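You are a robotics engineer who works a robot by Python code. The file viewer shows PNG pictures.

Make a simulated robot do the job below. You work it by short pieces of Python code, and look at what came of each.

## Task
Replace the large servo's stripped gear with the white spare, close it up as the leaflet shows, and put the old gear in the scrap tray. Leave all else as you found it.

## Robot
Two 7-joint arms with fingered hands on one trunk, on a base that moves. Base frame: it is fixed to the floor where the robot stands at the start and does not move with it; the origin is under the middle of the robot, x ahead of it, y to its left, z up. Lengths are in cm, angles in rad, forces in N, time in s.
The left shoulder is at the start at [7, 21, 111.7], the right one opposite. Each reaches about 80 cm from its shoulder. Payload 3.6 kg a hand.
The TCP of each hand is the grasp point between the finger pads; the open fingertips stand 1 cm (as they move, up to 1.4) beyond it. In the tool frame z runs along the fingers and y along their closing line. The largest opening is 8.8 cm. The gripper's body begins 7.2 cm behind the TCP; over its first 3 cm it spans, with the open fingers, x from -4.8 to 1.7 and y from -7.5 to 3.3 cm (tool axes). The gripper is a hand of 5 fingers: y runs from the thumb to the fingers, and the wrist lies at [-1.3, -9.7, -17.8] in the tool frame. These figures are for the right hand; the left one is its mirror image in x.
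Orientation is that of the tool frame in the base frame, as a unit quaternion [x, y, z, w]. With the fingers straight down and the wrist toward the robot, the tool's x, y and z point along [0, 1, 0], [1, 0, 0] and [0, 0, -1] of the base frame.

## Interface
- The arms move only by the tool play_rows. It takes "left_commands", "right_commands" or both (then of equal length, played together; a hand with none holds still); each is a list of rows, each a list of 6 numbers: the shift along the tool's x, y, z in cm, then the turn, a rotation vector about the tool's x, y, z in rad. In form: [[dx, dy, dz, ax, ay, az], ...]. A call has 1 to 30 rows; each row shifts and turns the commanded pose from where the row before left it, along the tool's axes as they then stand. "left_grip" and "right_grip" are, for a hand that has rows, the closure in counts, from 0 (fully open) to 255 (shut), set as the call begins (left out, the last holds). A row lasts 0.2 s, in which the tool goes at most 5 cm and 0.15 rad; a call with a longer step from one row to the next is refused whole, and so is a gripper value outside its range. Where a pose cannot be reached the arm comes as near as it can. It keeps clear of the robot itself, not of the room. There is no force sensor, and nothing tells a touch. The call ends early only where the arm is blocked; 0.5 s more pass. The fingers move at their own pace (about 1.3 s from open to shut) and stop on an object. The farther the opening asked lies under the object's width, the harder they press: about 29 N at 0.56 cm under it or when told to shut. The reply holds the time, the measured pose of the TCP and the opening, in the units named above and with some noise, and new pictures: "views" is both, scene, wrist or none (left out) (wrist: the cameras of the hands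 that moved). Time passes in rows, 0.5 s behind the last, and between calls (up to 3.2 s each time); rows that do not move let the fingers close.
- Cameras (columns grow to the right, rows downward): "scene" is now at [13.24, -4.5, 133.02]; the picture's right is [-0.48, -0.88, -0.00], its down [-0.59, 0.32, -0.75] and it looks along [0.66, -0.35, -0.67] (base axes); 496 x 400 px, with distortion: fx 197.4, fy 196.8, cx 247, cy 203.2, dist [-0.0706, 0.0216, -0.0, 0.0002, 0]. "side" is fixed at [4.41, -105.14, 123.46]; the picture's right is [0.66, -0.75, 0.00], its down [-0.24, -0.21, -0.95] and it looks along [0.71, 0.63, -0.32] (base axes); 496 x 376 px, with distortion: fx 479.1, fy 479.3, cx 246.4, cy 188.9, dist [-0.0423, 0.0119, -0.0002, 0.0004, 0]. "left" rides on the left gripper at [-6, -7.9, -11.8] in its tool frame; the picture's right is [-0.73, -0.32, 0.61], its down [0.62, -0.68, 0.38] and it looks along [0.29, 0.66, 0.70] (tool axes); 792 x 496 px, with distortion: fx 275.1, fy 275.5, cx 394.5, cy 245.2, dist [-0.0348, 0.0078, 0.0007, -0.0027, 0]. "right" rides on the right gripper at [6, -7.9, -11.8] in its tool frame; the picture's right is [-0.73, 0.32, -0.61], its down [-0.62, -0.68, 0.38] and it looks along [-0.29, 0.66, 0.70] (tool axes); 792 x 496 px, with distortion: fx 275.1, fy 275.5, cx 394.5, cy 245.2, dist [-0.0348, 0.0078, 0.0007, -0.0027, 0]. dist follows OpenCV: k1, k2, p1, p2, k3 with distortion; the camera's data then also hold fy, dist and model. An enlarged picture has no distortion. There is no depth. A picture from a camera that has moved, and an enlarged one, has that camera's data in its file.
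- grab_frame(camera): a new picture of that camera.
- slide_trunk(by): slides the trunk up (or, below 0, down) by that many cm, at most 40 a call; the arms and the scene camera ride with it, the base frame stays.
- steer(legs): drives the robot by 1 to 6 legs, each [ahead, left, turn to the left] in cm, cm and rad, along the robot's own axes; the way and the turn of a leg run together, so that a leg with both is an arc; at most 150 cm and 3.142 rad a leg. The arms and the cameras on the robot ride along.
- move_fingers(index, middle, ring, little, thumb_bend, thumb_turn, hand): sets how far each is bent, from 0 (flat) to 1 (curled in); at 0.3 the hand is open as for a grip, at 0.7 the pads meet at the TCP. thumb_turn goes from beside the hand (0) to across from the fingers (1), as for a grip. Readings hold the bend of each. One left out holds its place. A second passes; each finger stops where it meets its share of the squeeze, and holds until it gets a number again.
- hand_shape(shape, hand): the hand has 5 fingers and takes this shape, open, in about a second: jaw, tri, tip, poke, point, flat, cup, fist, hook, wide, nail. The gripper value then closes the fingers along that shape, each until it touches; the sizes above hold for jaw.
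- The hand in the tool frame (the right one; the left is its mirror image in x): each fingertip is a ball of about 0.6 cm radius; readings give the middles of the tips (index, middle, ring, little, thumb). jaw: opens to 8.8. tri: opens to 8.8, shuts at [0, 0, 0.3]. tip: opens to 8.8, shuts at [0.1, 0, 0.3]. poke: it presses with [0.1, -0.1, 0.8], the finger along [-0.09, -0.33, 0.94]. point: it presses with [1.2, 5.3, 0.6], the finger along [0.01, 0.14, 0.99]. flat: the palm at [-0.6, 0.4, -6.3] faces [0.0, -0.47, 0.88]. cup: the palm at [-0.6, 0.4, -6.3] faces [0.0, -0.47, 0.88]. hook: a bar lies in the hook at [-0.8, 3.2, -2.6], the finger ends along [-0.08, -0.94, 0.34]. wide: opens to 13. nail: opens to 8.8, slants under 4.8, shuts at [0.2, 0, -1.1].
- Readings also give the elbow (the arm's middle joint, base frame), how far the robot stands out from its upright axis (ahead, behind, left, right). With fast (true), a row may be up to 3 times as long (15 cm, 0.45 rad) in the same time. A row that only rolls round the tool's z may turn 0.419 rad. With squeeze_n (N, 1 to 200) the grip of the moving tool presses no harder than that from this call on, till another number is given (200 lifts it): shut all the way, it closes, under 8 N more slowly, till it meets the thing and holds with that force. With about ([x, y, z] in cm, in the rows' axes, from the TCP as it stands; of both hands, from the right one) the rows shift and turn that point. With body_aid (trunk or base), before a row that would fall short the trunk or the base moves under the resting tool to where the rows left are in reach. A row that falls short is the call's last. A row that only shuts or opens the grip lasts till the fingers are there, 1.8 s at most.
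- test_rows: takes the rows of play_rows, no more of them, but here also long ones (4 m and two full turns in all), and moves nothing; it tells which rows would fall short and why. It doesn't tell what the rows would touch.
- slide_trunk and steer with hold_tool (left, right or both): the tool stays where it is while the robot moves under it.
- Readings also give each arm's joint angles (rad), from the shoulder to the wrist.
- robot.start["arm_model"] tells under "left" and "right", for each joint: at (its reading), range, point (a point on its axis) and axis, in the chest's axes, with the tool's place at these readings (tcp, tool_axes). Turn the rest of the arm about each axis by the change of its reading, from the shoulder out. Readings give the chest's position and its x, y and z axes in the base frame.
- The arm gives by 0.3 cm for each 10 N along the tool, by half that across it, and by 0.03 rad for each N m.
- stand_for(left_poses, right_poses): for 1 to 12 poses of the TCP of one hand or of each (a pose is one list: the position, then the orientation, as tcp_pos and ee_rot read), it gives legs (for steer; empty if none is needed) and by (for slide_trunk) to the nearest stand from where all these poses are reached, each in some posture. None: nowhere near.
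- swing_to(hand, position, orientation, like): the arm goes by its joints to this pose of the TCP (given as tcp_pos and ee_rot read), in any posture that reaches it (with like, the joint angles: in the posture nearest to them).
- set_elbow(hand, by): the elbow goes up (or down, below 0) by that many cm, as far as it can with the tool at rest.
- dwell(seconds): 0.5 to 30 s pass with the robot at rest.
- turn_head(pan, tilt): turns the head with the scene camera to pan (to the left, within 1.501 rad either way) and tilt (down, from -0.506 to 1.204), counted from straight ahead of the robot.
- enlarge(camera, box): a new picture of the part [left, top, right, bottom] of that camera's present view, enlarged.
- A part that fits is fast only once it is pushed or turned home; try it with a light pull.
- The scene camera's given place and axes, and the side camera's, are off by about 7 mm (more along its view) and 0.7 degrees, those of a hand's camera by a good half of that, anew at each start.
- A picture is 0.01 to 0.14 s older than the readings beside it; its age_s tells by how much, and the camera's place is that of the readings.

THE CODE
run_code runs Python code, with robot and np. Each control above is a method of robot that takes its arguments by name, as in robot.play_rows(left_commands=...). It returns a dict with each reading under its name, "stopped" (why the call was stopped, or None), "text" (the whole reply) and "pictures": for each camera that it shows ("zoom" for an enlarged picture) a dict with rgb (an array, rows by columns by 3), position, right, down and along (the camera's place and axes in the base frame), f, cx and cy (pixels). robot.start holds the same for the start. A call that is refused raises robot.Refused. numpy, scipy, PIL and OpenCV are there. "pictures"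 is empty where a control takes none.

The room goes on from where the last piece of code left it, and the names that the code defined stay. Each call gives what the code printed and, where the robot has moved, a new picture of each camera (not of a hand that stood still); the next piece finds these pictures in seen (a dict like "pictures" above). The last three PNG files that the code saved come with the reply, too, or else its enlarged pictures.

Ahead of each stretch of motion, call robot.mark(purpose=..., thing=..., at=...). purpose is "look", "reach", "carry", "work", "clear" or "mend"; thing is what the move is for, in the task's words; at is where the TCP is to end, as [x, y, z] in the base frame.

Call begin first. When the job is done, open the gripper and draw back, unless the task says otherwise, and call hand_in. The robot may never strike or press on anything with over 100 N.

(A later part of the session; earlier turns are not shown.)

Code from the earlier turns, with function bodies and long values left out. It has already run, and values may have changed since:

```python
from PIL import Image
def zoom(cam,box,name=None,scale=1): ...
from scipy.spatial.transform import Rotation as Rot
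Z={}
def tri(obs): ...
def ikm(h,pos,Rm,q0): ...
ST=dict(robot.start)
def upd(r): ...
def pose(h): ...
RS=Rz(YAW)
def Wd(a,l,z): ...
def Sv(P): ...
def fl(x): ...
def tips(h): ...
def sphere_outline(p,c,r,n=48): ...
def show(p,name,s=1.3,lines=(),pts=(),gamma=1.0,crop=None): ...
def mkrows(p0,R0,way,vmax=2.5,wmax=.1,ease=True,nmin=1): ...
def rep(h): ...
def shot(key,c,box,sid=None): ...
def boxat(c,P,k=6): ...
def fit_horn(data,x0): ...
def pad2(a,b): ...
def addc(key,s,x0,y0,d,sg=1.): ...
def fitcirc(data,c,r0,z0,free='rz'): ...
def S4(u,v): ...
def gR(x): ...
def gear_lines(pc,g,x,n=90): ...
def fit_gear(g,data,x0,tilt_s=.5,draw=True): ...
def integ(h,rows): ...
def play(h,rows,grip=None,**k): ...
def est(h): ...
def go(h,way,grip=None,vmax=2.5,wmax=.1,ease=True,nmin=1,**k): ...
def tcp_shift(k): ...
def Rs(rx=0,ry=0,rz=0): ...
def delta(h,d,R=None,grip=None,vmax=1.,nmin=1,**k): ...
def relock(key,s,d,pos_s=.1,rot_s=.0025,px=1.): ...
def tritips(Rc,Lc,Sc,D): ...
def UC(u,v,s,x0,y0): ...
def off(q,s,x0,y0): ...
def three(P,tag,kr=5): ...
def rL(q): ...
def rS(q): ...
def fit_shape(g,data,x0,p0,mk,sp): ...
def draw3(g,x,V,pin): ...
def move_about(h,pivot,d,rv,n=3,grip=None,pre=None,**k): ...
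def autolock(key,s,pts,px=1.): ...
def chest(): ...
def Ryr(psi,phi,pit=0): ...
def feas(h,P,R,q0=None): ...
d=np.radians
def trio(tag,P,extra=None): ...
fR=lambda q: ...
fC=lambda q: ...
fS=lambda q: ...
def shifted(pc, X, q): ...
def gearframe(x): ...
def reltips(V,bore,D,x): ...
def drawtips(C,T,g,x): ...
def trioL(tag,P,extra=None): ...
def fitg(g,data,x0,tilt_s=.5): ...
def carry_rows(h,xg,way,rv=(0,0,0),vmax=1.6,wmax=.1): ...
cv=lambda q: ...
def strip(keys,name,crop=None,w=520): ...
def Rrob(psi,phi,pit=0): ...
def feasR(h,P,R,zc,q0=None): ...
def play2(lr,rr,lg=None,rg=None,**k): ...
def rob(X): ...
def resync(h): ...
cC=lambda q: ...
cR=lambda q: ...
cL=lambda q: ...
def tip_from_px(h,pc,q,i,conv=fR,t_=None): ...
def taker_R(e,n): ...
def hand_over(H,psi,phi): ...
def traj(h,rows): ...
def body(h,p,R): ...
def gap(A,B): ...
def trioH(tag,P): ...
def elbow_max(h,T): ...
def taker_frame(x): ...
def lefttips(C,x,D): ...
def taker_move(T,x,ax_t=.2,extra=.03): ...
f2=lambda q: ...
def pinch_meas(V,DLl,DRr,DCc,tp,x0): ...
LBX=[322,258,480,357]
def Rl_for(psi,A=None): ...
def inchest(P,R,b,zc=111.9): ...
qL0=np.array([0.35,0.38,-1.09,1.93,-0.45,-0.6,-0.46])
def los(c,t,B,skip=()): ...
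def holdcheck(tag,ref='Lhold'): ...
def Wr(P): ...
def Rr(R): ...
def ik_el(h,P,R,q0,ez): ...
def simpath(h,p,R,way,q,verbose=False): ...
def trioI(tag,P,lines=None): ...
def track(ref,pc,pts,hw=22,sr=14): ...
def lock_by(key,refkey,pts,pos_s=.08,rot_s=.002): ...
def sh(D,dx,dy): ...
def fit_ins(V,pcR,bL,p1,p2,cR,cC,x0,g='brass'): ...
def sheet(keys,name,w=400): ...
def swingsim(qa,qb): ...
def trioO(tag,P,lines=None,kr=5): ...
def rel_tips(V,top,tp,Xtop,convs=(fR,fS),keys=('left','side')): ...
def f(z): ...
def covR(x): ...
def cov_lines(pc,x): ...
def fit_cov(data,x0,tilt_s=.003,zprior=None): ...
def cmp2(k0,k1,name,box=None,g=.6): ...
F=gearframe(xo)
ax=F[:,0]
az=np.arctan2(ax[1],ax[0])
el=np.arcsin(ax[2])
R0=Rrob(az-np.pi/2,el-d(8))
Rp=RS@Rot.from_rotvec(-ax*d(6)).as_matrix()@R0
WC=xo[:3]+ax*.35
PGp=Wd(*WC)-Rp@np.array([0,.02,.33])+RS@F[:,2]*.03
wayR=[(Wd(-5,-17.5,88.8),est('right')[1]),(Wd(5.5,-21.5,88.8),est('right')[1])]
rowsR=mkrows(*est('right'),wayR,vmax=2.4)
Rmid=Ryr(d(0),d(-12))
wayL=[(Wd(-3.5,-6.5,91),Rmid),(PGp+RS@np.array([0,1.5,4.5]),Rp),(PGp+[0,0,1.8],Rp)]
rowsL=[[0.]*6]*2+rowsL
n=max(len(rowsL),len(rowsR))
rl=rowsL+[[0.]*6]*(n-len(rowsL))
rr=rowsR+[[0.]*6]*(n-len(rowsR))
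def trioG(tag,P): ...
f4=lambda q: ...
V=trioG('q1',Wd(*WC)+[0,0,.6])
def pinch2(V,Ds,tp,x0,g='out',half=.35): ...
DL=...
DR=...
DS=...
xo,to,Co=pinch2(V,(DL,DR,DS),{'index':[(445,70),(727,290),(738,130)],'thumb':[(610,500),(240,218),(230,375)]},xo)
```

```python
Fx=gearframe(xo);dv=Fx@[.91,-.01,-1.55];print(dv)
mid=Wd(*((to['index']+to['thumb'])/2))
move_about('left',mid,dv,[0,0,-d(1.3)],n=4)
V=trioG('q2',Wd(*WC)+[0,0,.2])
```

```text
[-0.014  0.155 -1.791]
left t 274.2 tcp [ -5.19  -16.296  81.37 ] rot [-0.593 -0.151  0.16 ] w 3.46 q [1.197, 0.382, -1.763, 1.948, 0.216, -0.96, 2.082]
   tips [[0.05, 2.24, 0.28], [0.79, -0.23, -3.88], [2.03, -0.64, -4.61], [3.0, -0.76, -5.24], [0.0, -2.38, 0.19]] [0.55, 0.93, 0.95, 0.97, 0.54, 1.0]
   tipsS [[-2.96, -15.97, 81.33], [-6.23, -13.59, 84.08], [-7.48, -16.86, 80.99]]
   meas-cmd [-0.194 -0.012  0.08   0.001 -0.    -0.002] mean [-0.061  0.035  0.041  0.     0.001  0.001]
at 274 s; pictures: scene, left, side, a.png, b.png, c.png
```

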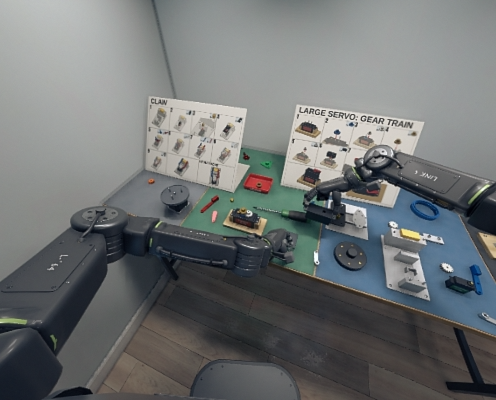

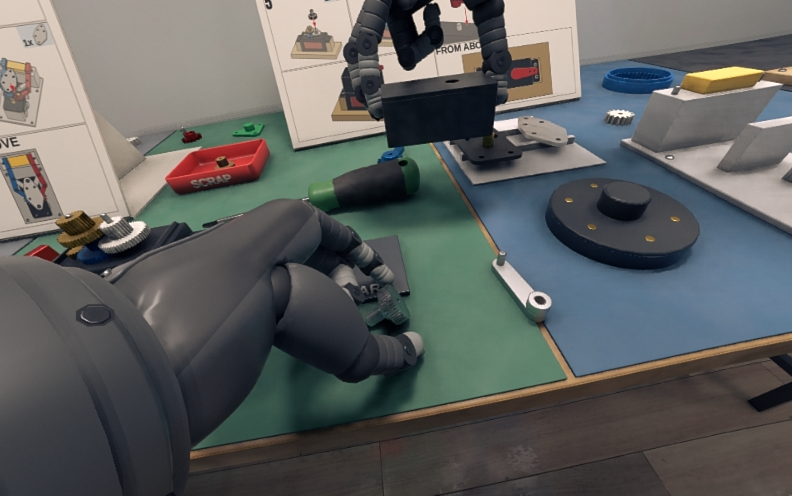

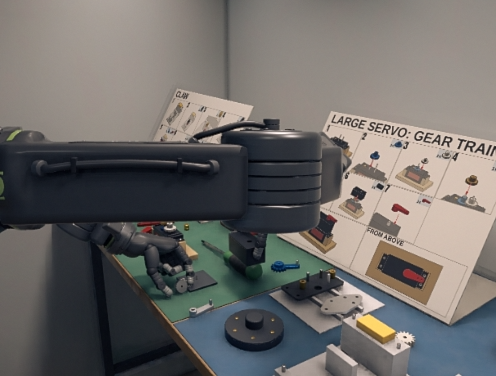

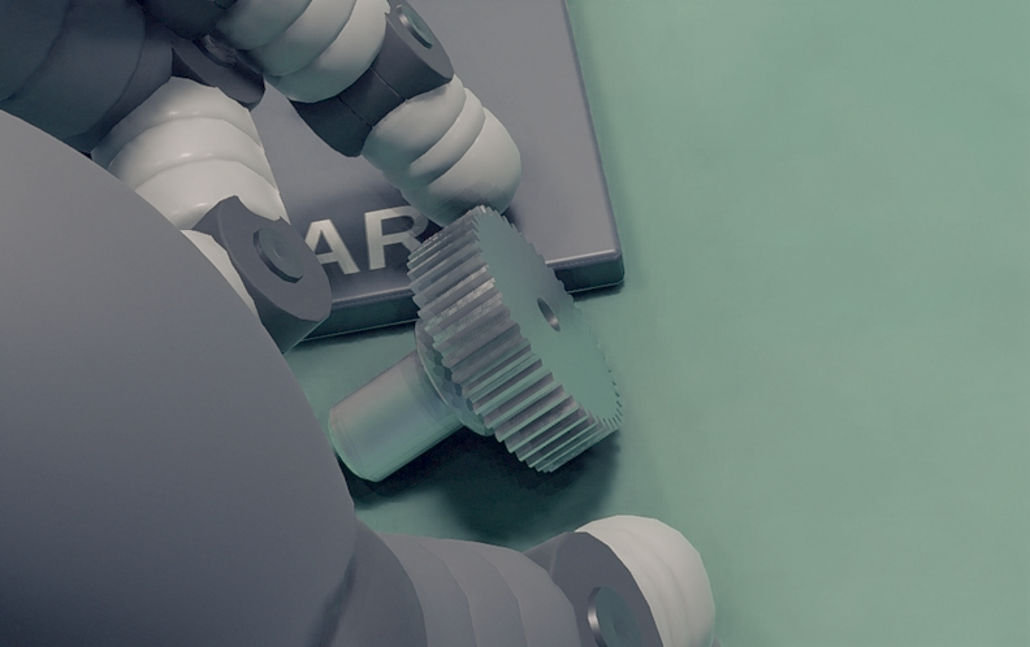

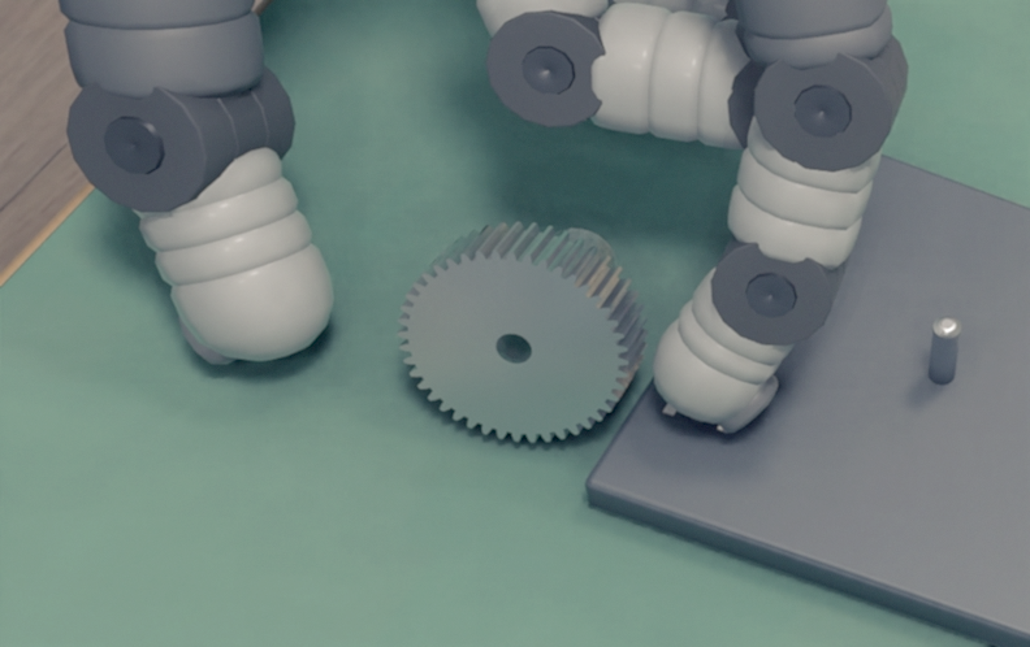

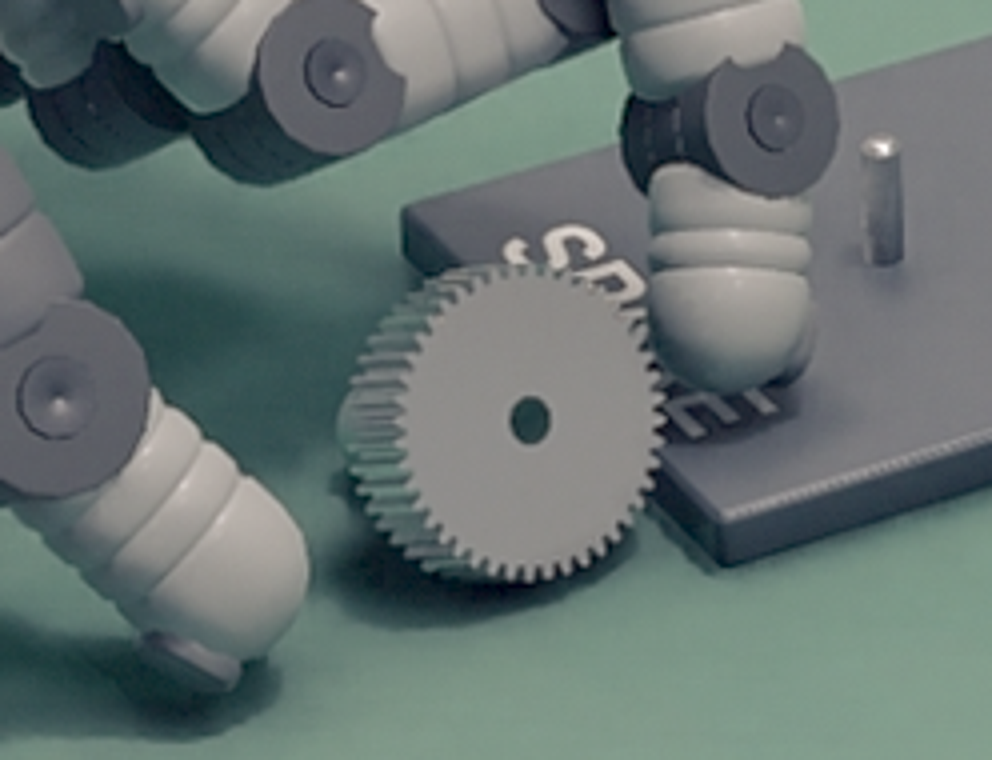

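```python
DL={'b':(549,314),'c':(353,447),'wb':[(482,206),(520,235),(560,285),(600,355),(621,412),(615,428),(585,412),(540,360),(500,295),(477,235)],'wt':[(412,252),(408,280),(440,360),(495,435),(545,472)]}
xo,to,Co=pinch2(V,(DL,sh(DR,0,-24),sh(DS,2,-45)),{'index':[(462,169),(713,368),(727,314)],'thumb':[(628,602),(254,291),(215,565)]},xo)
```

```text
out bottom [ -4.891 -16.935  81.195] tilt [-1.976 -0.367] rms 1.08 sd [0.066 0.104 0.081 0.01  0.01 ] 
 cam shifts [[-0.09, -0.04, 0.16], [-0.08, -0.01, -0.11], [0.02, 0.0, -0.0]]
az 100.50626021473741 el -25.164714777925656
index [ -3.021 -16.347  81.221] axial,lat,up [ 0.204 -1.946  0.124] res [0.023 0.003 0.022] | left only [ 0.204 -1.909  0.131]
thumb [ -7.532 -17.179  80.951] axial,lat,up [ 0.322  2.641 -0.119] res [0.025 0.014 0.033] | left only [ 0.332  2.671 -0.094]
mid to wheel centre [ 0.327  0.14  -0.039]
at 274 s; pictures: a.png, b.png, c.png
```

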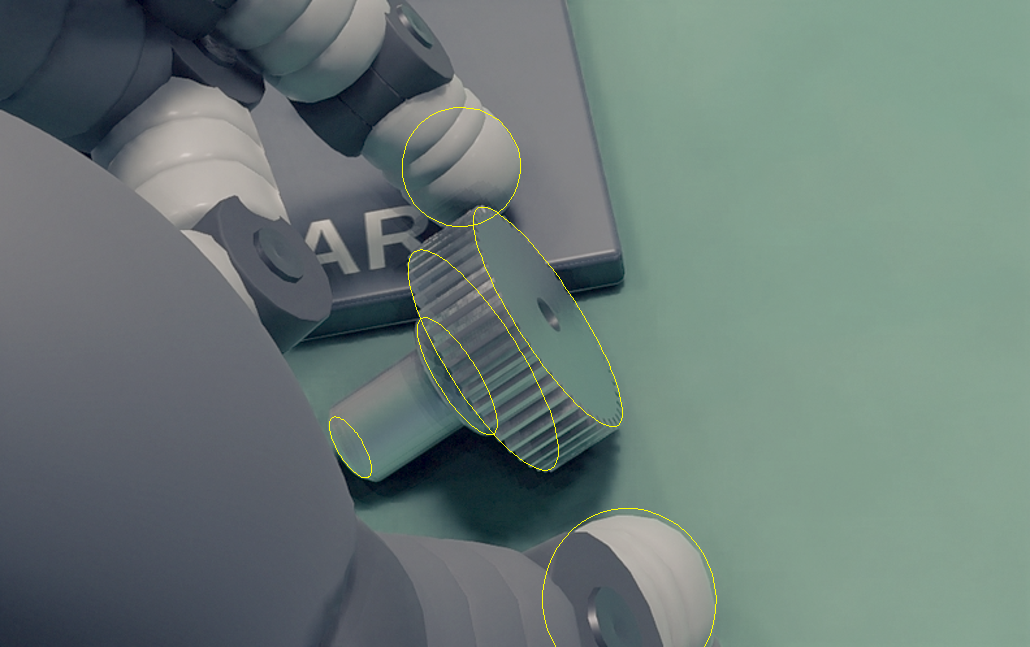

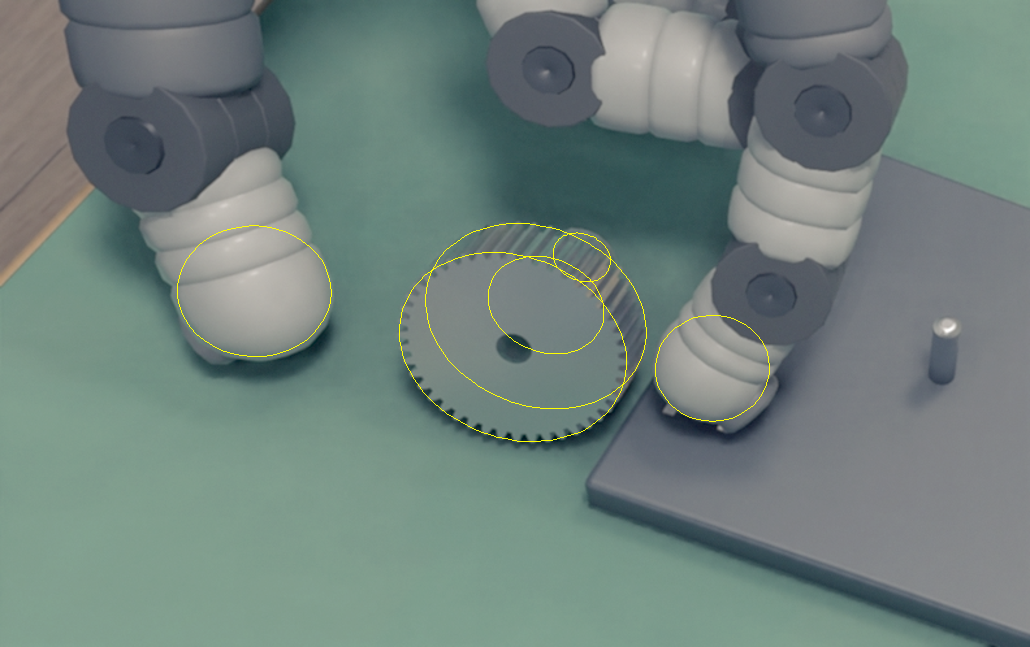

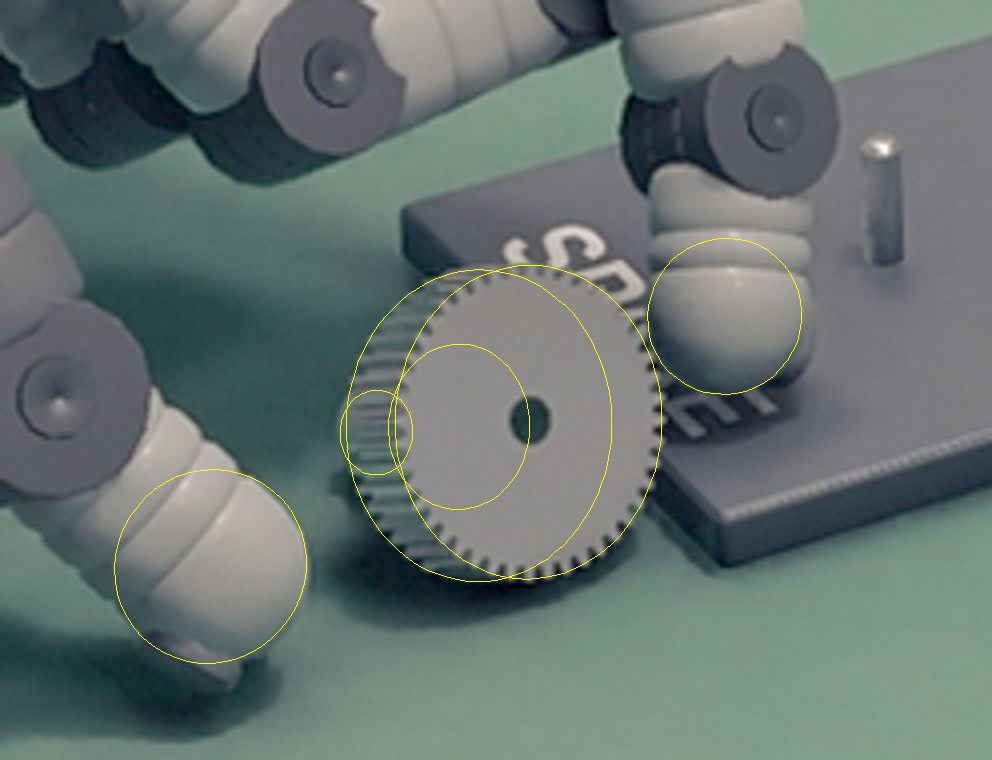

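```python
Fx=gearframe(xo);dv=Fx@[.11,-.24,0.];print(dv)
mid=Wd(*((to['index']+to['thumb'])/2))
move_about('left',mid,dv,[0,0,d(1.2)],n=2)
V=trioG('q3',Wd(*WC)+[0,0,.2])
```

```text
[ 0.218  0.142 -0.047]
left t 275.0 tcp [ -4.936 -16.278  81.21 ] rot [-0.593 -0.157  0.179] w 3.43 q [1.192, 0.379, -1.756, 1.941, 0.215, -0.976, 2.087]
   tips [[0.05, 2.24, 0.28], [0.79, -0.23, -3.88], [2.03, -0.64, -4.61], [3.0, -0.76, -5.24], [0.0, -2.38, 0.19]] [0.55, 0.93, 0.95, 0.97, 0.54, 1.0]
   tipsS [[-2.71, -15.91, 81.17], [-6.02, -13.59, 83.92], [-7.21, -16.89, 80.83]]
   meas-cmd [-0.148 -0.137 -0.034  0.    -0.    -0.004] mean [-0.079  0.018  0.037  0.     0.001  0.001]
at 275 s; pictures: scene, side, a.png, b.png, c.png
```

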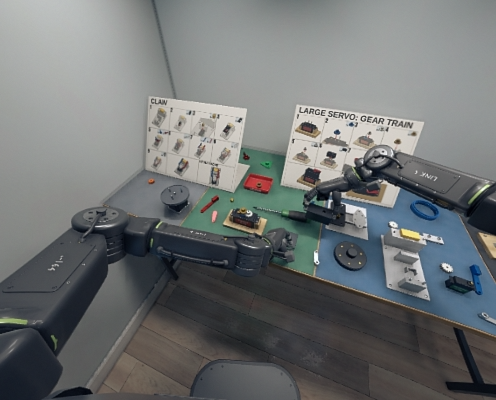

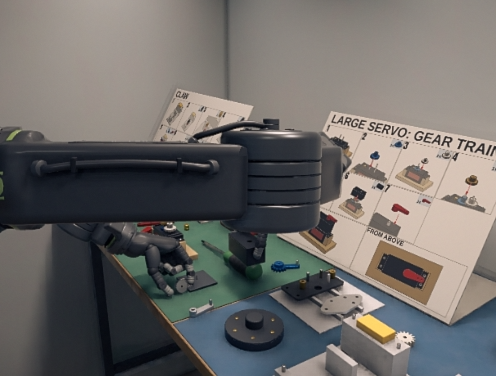

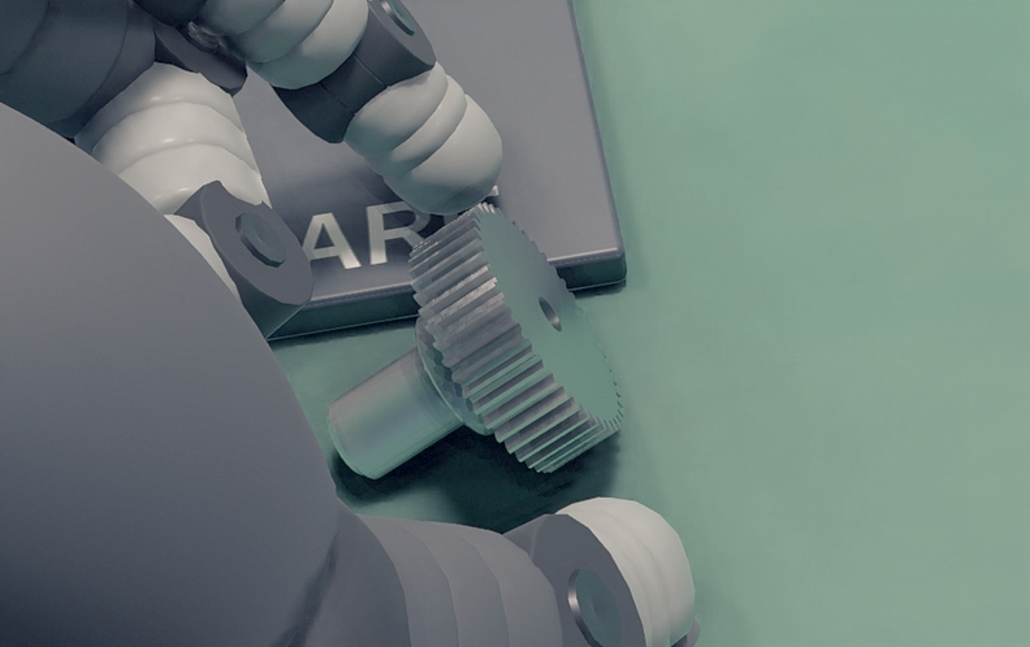

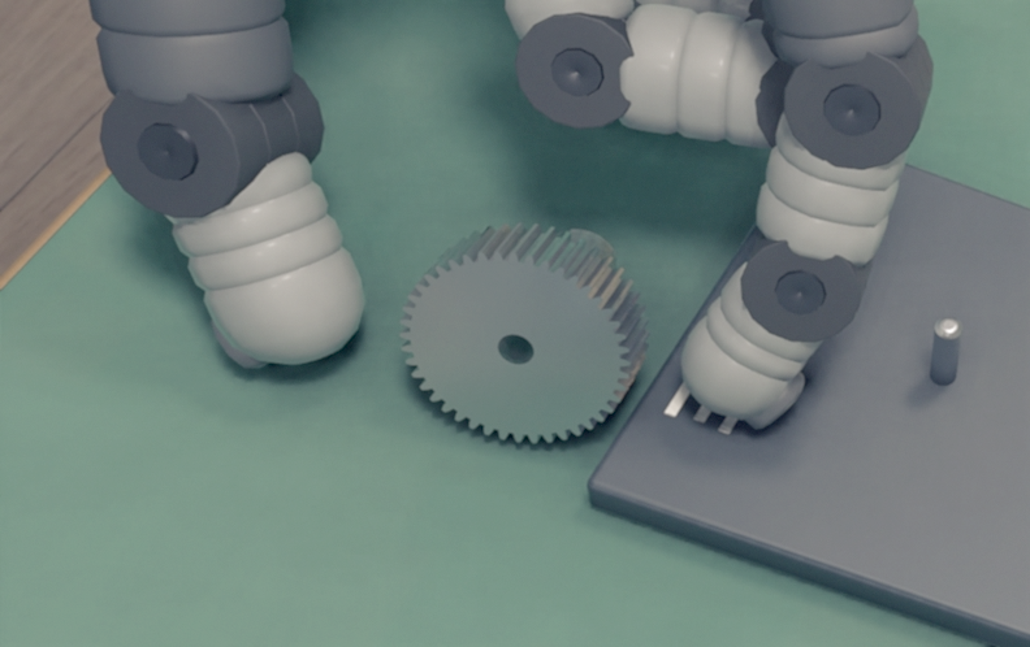

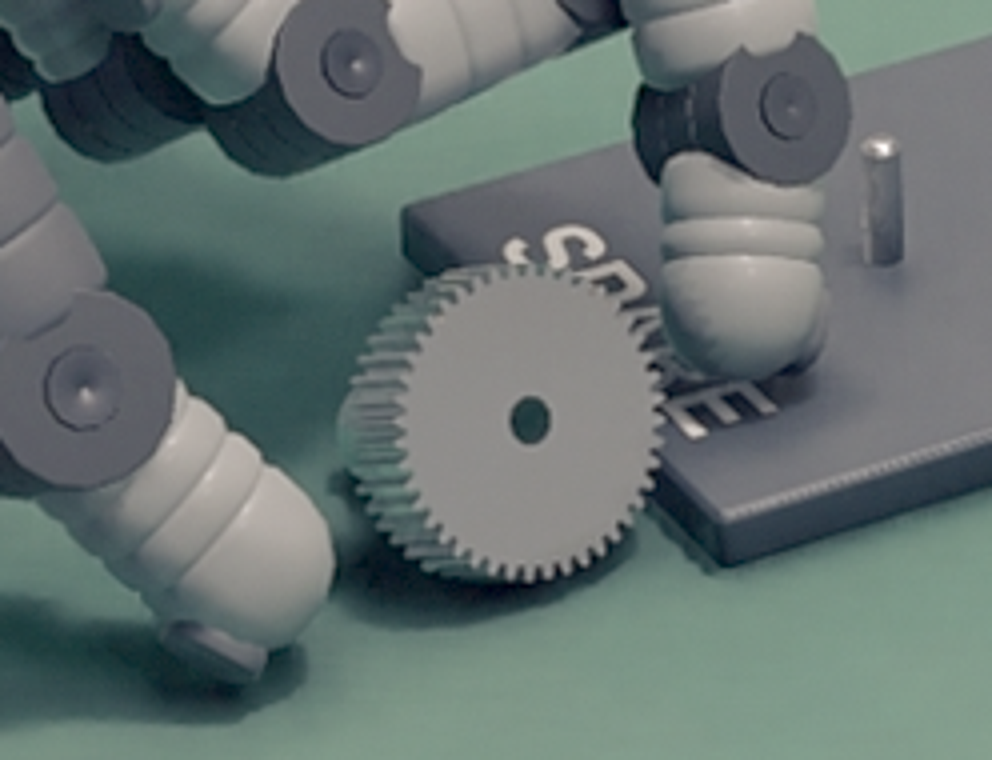

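```python
DL2=sh(DL,1,-1)
xo,to,Co=pinch2(V,(DL2,sh(DR,2,-23),sh(DS,2,-45)),{'index':[(443,156),(740,364),(739,302)],'thumb':[(607,584),(286,295),(239,556)]},xo)
Fx=gearframe(xo);ti,tt=[(to[k]-xo[:3])@Fx for k in('index','thumb')];m=(ti+tt)/2;print(m)
if .27<m[0]<.46 and .0<m[1]<.22 and -.08<m[2]<.1:
    play('left',[[0,0,0,0,0,0]],grip=255,squeeze_n=3)
    V=trioG('q4',Wd(*WC)+[0,0,.2]);rep('right')
```

```text
out bottom [ -4.895 -16.944  81.203] tilt [-1.973 -0.406] rms 1.07 sd [0.066 0.104 0.081 0.01  0.01 ] 
 cam shifts [[-0.09, -0.03, 0.13], [-0.09, -0.02, -0.09], [0.02, 0.0, -0.0]]
az 101.62528394400466 el -25.41440744044156
index [ -2.832 -16.158  81.18 ] axial,lat,up [ 0.329 -2.179  0.131] res [0.016 0.007 0.021] | left only [ 0.314 -2.098  0.202]
thumb [ -7.304 -17.074  80.899] axial,lat,up [ 0.453  2.386 -0.121] res [0.027 0.013 0.035] | left only [ 0.433  2.467 -0.007]
mid to wheel centre [ 0.11  -0.018  0.013]
[0.391 0.104 0.005]
left t 276.7 tcp [ -4.914 -16.168  81.34 ] rot [-0.593 -0.16   0.178] w 1.81 q [1.194, 0.379, -1.756, 1.943, 0.215, -0.976, 2.089]
   tips [[-0.09, 1.47, 0.34], [0.67, -0.32, -4.37], [2.15, -0.59, -4.96], [3.1, -0.52, -5.52], [-0.05, -1.56, 0.25]] [0.61, 0.96, 0.98, 0.99, 0.62, 1.0]
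   tipsS [[-3.41, -16.11, 81.26], [-6.18, -13.33, 84.5], [-6.37, -16.67, 81.01]]
   meas-cmd [-0.126 -0.027  0.096  0.001 -0.003 -0.004] mean [-0.08   0.01   0.047 -0.     0.    -0.   ]
right t 276.7 tcp [  5.545 -21.364  88.83 ] rot [0.317 0.278 1.422] w 6.83 q [1.55, 0.833, -1.758, 1.312, -0.796, 1.122, 2.365]
   tips [[0.87, 3.83, 0.35], [-0.76, 3.95, 0.3], [-2.15, -0.4, -5.56], [-3.09, -0.5, -5.98], [-0.18, -4.17, 0.26]] [0.41, 0.4, 1.0, 1.0, 0.37, 0.99]
   tipsS [[5.11, -17.44, 88.83], [6.64, -17.52, 88.27], [5.07, -25.51, 88.52]]
at 277 s; pictures: scene, left, side, a.png, b.png, c.png
```

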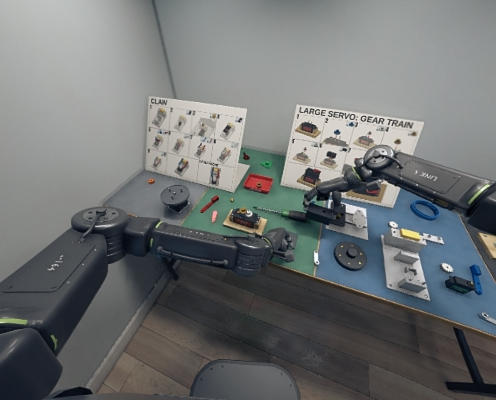

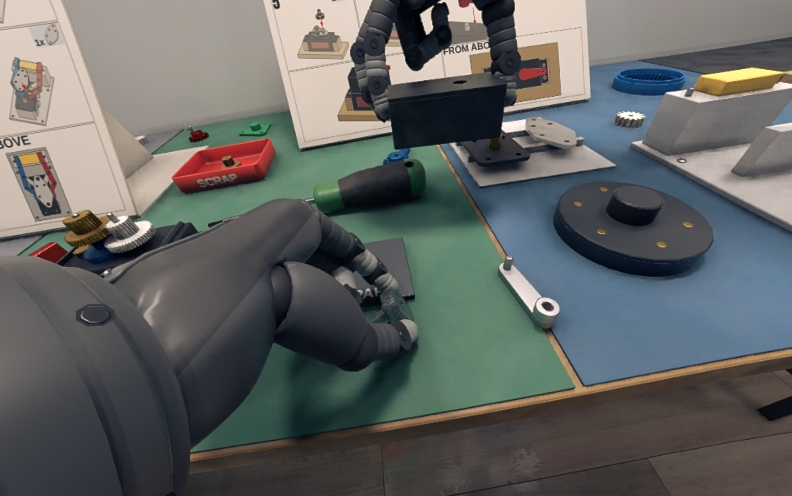

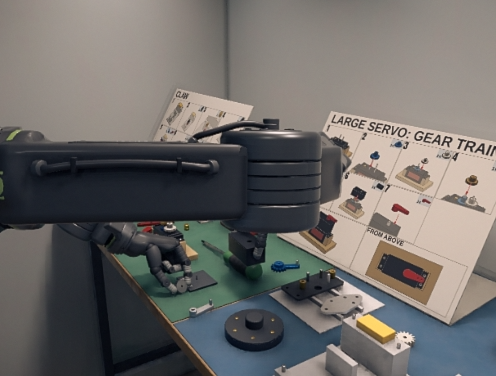

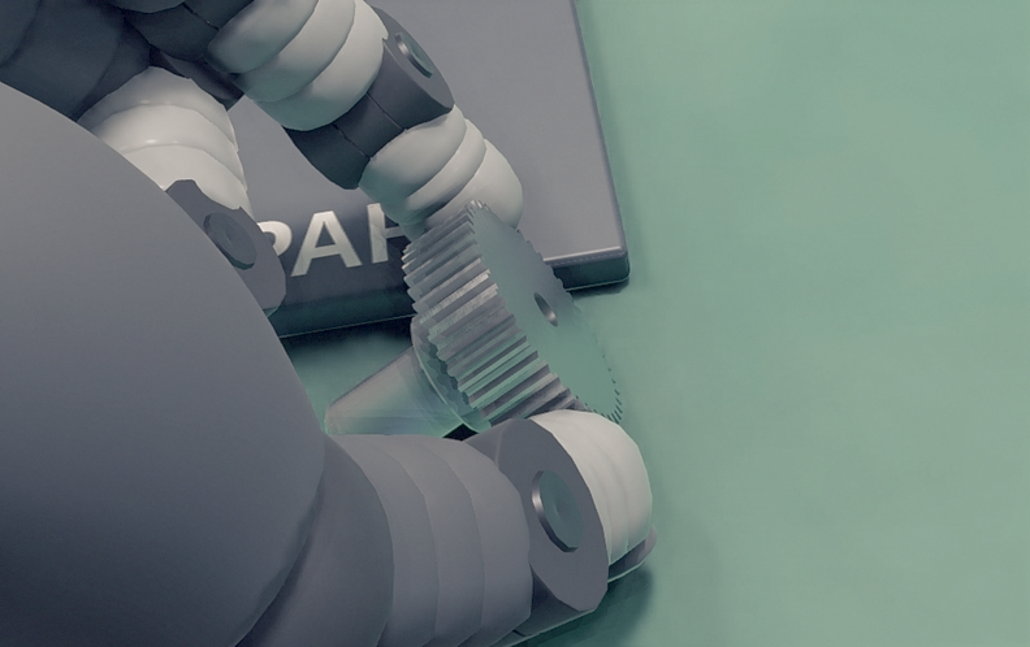

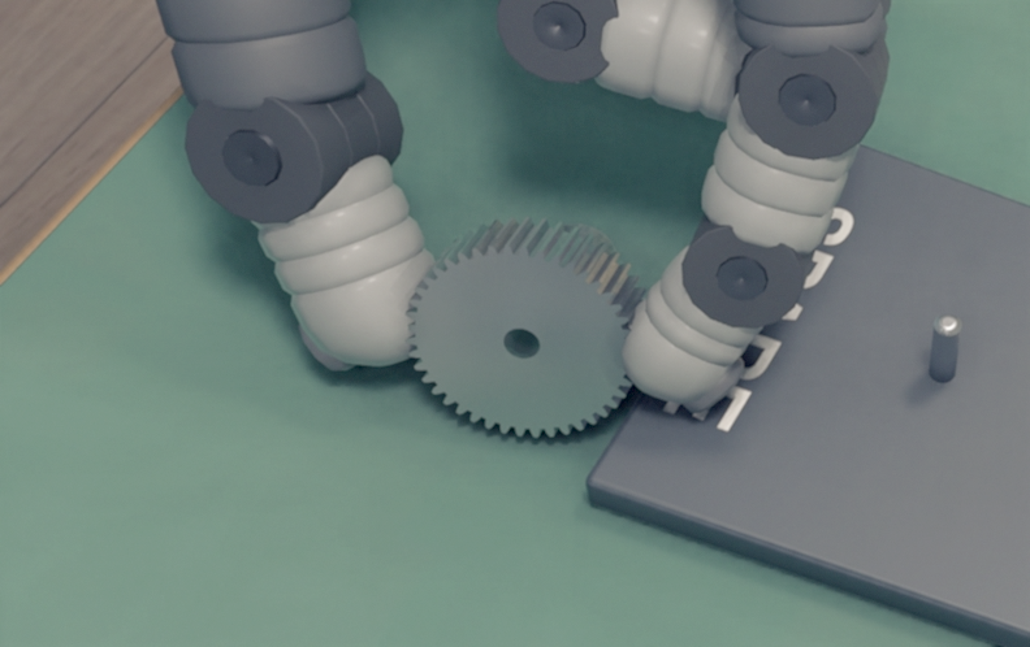

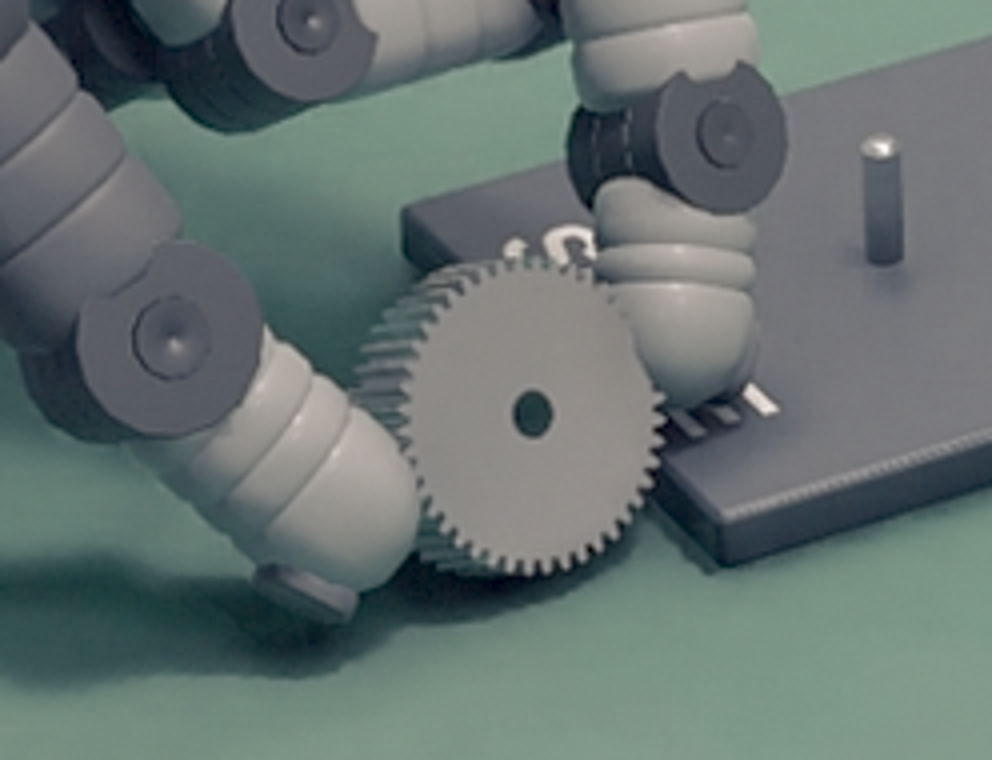

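```python
robot.mark(purpose='mend',thing='output gear',at=fl(est('left')[0]+[0,0,.7]))
delta('left',[-.05,0,.7],nmin=3)
Z['Ohold']=zoom('left',LBX)
upd(robot.dwell(seconds=2))
V=trioG('q5',Wd(*WC)+[0,0,.8]);rep('left')
holdcheck('oc1','Ohold');Image.open('a.png').save('d.png');show(V['left'],'a.png',1.3,gamma=.6);show(V['right'],'b.png',1.3,gamma=.6);Image.open('d.png').save('d.png')
```

```text
left t 277.9 tcp [ -4.959 -16.233  81.91 ] rot [-0.59  -0.154  0.179] w 1.79 q [1.204, 0.384, -1.749, 1.958, 0.232, -0.984, 2.08]
   tips [[-0.09, 1.47, 0.34], [0.67, -0.32, -4.37], [2.07, -0.44, -5.15], [3.08, -0.67, -5.44], [-0.05, -1.56, 0.25]] [0.62, 0.96, 0.99, 0.99, 0.62, 1.0]
   tipsS [[-3.45, -16.18, 81.82], [-6.2, -13.4, 85.09], [-6.42, -16.74, 81.59]]
   meas-cmd [-0.12  -0.091 -0.034  0.002  0.003 -0.004] mean [-0.082 -0.016  0.044  0.     0.    -0.001]
left t 279.9 tcp [ -4.978 -16.238  81.92 ] rot [-0.59  -0.154  0.179] w 1.79 q [1.204, 0.384, -1.749, 1.958, 0.232, -0.986, 2.082]
   tips [[-0.09, 1.47, 0.34], [0.67, -0.32, -4.37], [2.07, -0.44, -5.15], [3.08, -0.67, -5.44], [-0.05, -1.56, 0.25]] [0.62, 0.96, 0.99, 0.99, 0.62, 1.0]
   tipsS [[-3.47, -16.18, 81.83], [-6.22, -13.41, 85.1], [-6.44, -16.74, 81.6]]
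at 280 s; pictures: scene, left, side, a.png, b.png, d.png
```

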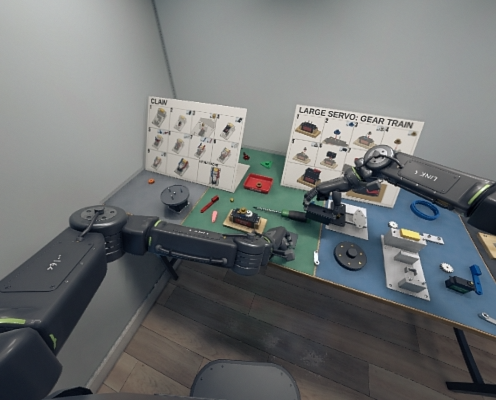

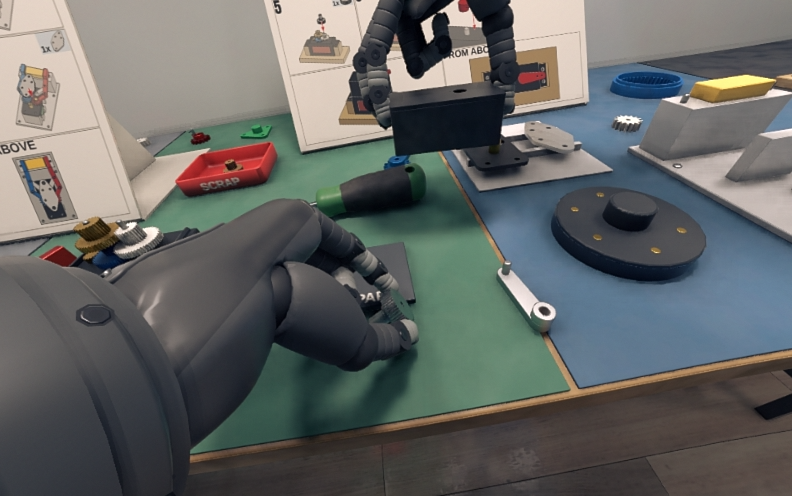

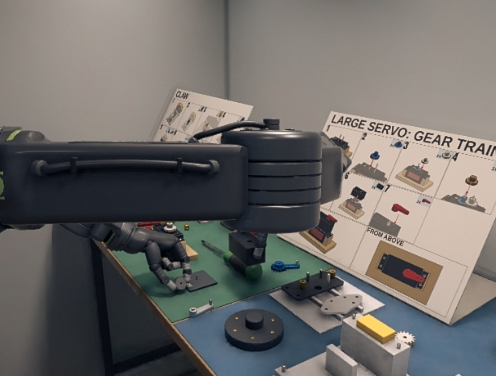

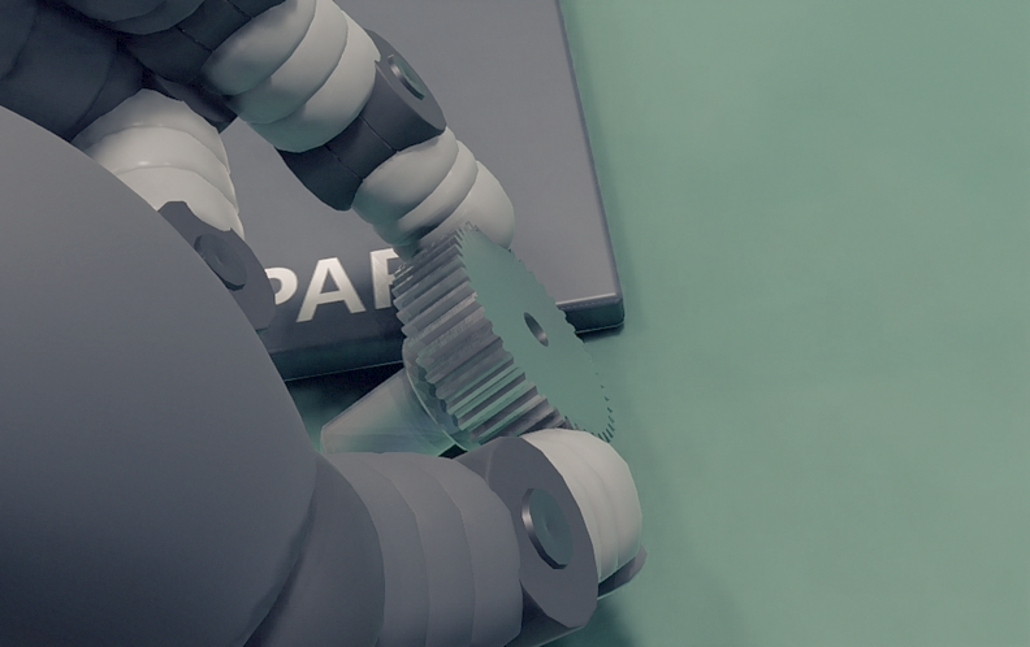

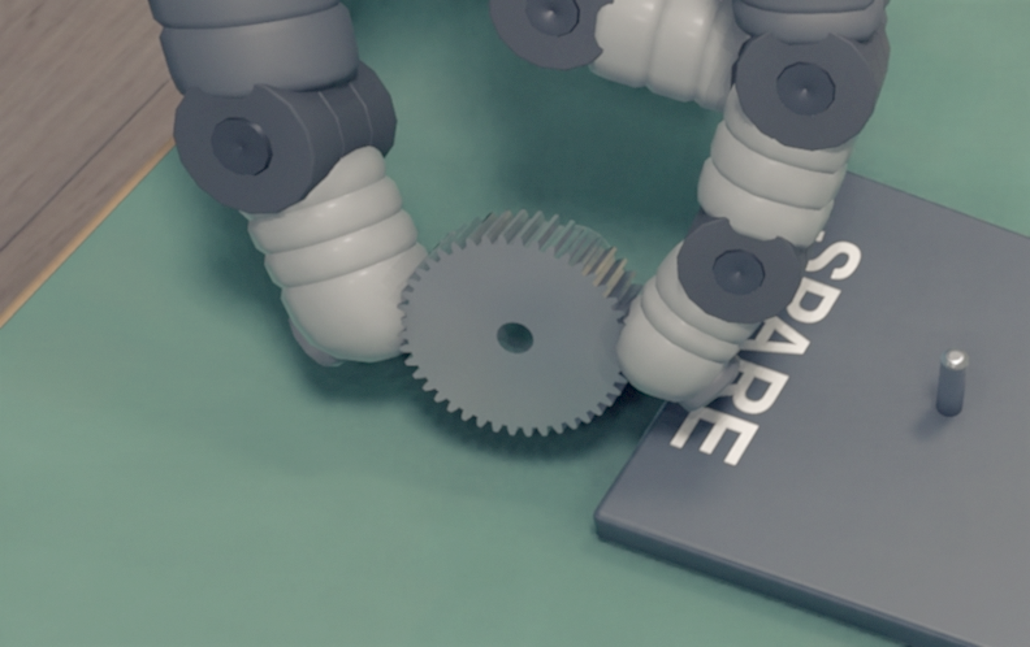

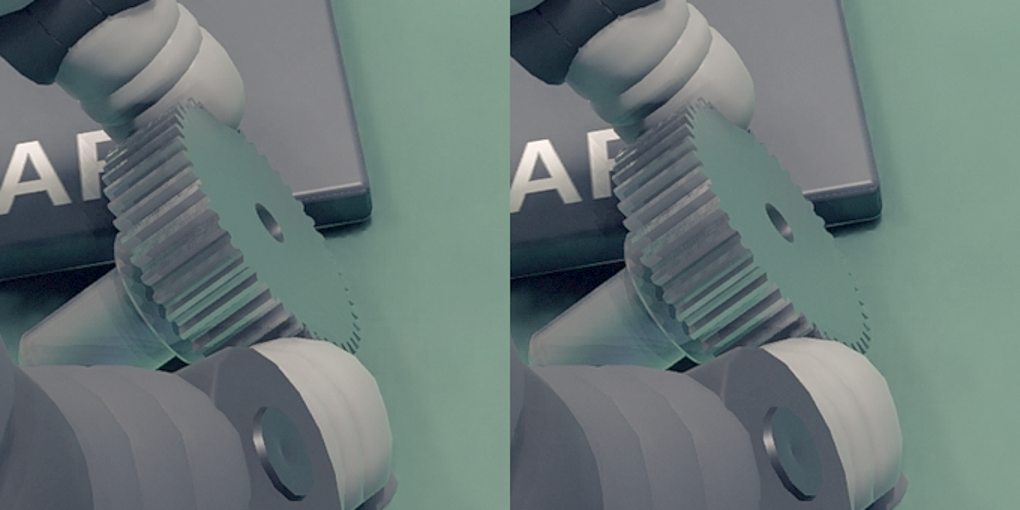

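```python
DL={'b':(537,330),'wb':[(467,224),(510,252),(555,305),(595,370),(613,430),(560,410),(520,365),(480,300),(461,250)],'wt':[(395,272),(392,298),(425,375),(470,440)],'top':[(324,428)]}
DR={'b':(515,337),'wb':[(402,320),(412,365),(455,415),(525,435),(590,418),(470,243),(425,265),(545,247),(600,290)],'wt':[(520,210),(590,235)]}
x1=xo.copy();x1[2]+=.6
xh,Ch=fitg('out',[(V['left'],fR,DL,{},.15,1.3),(V['right'],fR,DR,{},.15,1.3)],x1,tilt_s=50)
Fx=gearframe(xh)
for n,qL,qR,i in (('index',(452,212),(677,345),0),('thumb',(553,515),(362,292),4)):
    X,er=tri([(Ch[0],)+tuple(fR(qL)),(Ch[1],)+tuple(fR(qR))]);print(n,(Sv(X)-xh[:3])@Fx,er,(Sv(tip_from_px('left',Ch[0],qL,i))-xh[:3])@Fx)
p,R=pose('left');shf=np.array(Ch[0]['position'])-np.array(V['left']['position'])
G_t=R.T@(Wd(*xh[:3])-shf-p);A_t=R.T@gR(xh)[:,2];print(G_t,A_t)
show(Ch[0],'a.png',1.3,gamma=.6,lines=gear_lines(Ch[0],'out',xh).values())
c,A=chest();q0=np.array(ST['left_joint angles']);BR=body('right',*pose('right'))
p,R=est('left')
for yw in (-30,-35,-40):
    RLs=RS@Rl_for(d(yw));Pf=Wd(-.046,-1.426,86.6)-RLs@G_t
    q,e,m=ikm('left',A.T@(Pf-c),A.T@RLs,qL0);B=Sv(body('left',Pf,RLs));print(yw,q.round(2),round(m,2),'cam',B[16].round(1),'thumb',Sv(Pf+RLs@[-.05,-1.6,.3]).round(2))
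RLs=RS@Rl_for(d(-32));Ph=Wd(-2.5,-2.5,91.5)-RLs@G_t
qb,e,m=ikm('left',A.T@(Ph-c),A.T@RLs,qL0);print(qb,m)
for up in ([-1,2,7],[-2,6,9]):
    qa,mm,ee=simpath('left',p,R,[(p+RS@np.array(up,float),R)],q0);print(up,qa.round(2),mm);swingsim(qa,qb)
```

```text
out bottom [ -5.    -16.737  81.705] tilt [-1.981 -0.42 ] rms 1.27 sd [0.118 0.117 0.144 0.009 0.024] 
 cam shifts [[0.02, 0.04, -0.04], [-0.02, -0.04, 0.04]]
index [ 0.255 -1.54   0.137] [0.009 0.009] [ 0.27  -1.572  0.112]
thumb [ 0.481  1.621 -0.024] [0.034 0.034] [ 0.522  1.562 -0.068]
[-0.34  -0.174  0.426] [ 0.988 -0.036 -0.149]
-30 [ 0.23 -0.07 -0.79  1.77 -1.01 -1.06 -0.5 ] 0.33 cam [-13.3  -8.7  83.1] thumb [-1.31 -0.79 86.96]
-35 [ 0.23 -0.   -0.8   1.83 -0.92 -1.01 -0.54] 0.4 cam [-13.9  -7.5  83.1] thumb [-1.25 -0.68 86.96]
-40 [ 0.23  0.06 -0.8   1.88 -0.82 -0.96 -0.58] 0.46 cam [-14.4  -6.3  83.1] thumb [-1.18 -0.58 86.96]
[ 0.179 -0.114 -0.781  1.962 -0.96  -1.11  -0.72 ] 0.2878056878817079
[-1, 2, 7] [ 1.35  0.47 -1.68  2.11  0.42 -1.05  2.04] 0.3628601737836816
  0.0 [ -5.9 -14.2  89. ] elbow [-28.  22. 105.] low 87.8 gap 8.5
  0.12 [ -5.5 -17.5  89.9] elbow [-28.  20. 101.] low 88.2 gap 7.3
  0.25 [ -4.6 -19.6  91.4] elbow [-28.  18.  97.] low 89.2 gap 7.7
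  0.38 [ -3.4 -20.2  93.1] elbow [-29.  15.  93.] low 90.6 gap 7.0
  0.5 [ -1.9 -19.2  94.6] elbow [-31.  12.  90.] low 92.1 gap 6.0
  0.62 [ -0.7 -16.6  95.5] elbow [-33.   9.  87.] low 91.3 gap 5.0
  0.75 [ -0.2 -12.6  95.4] elbow [-36.   6.  85.] low 89.5 gap 5.6
  0.88 [-0.7 -7.9 94.1] elbow [-39.   3.  83.] low 87.5 gap 7.0
  1.0 [-2.5 -2.9 91.9] elbow [-42.  -0.  82.] low 85.4 gap 10.4
[-2, 6, 9] [ 1.41  0.62 -1.68  2.2   0.49 -1.    1.99] 0.3114344109097922
  0.0 [ -6.9 -10.2  91. ] elbow [-31.  25. 107.] low 89.8 gap 11.6
  0.12 [ -6.1 -13.7  91.4] elbow [-30.  23. 103.] low 89.6 gap 8.9
  0.25 [ -4.9 -16.3  92.4] elbow [-29.  21.  99.] low 90.1 gap 8.0
  0.38 [ -3.5 -17.5  93.8] elbow [-30.  18.  95.] low 91.3 gap 7.4
  0.5 [ -2.  -17.2  95.2] elbow [-31.  14.  91.] low 92.7 gap 6.2
  0.62 [ -0.8 -15.2  96. ] elbow [-33.  11.  88.] low 91.4 gap 5.6
  0.75 [ -0.2 -11.8  95.8] elbow [-36.   7.  85.] low 89.6 gap 6.2
  0.88 [-0.7 -7.4 94.4] elbow [-39.   4.  83.] low 87.6 gap 7.4
  1.0 [-2.5 -2.9 91.9] elbow [-42.  -0.  82.] low 85.4 gap 10.4
at 280 s; pictures: a.png
```

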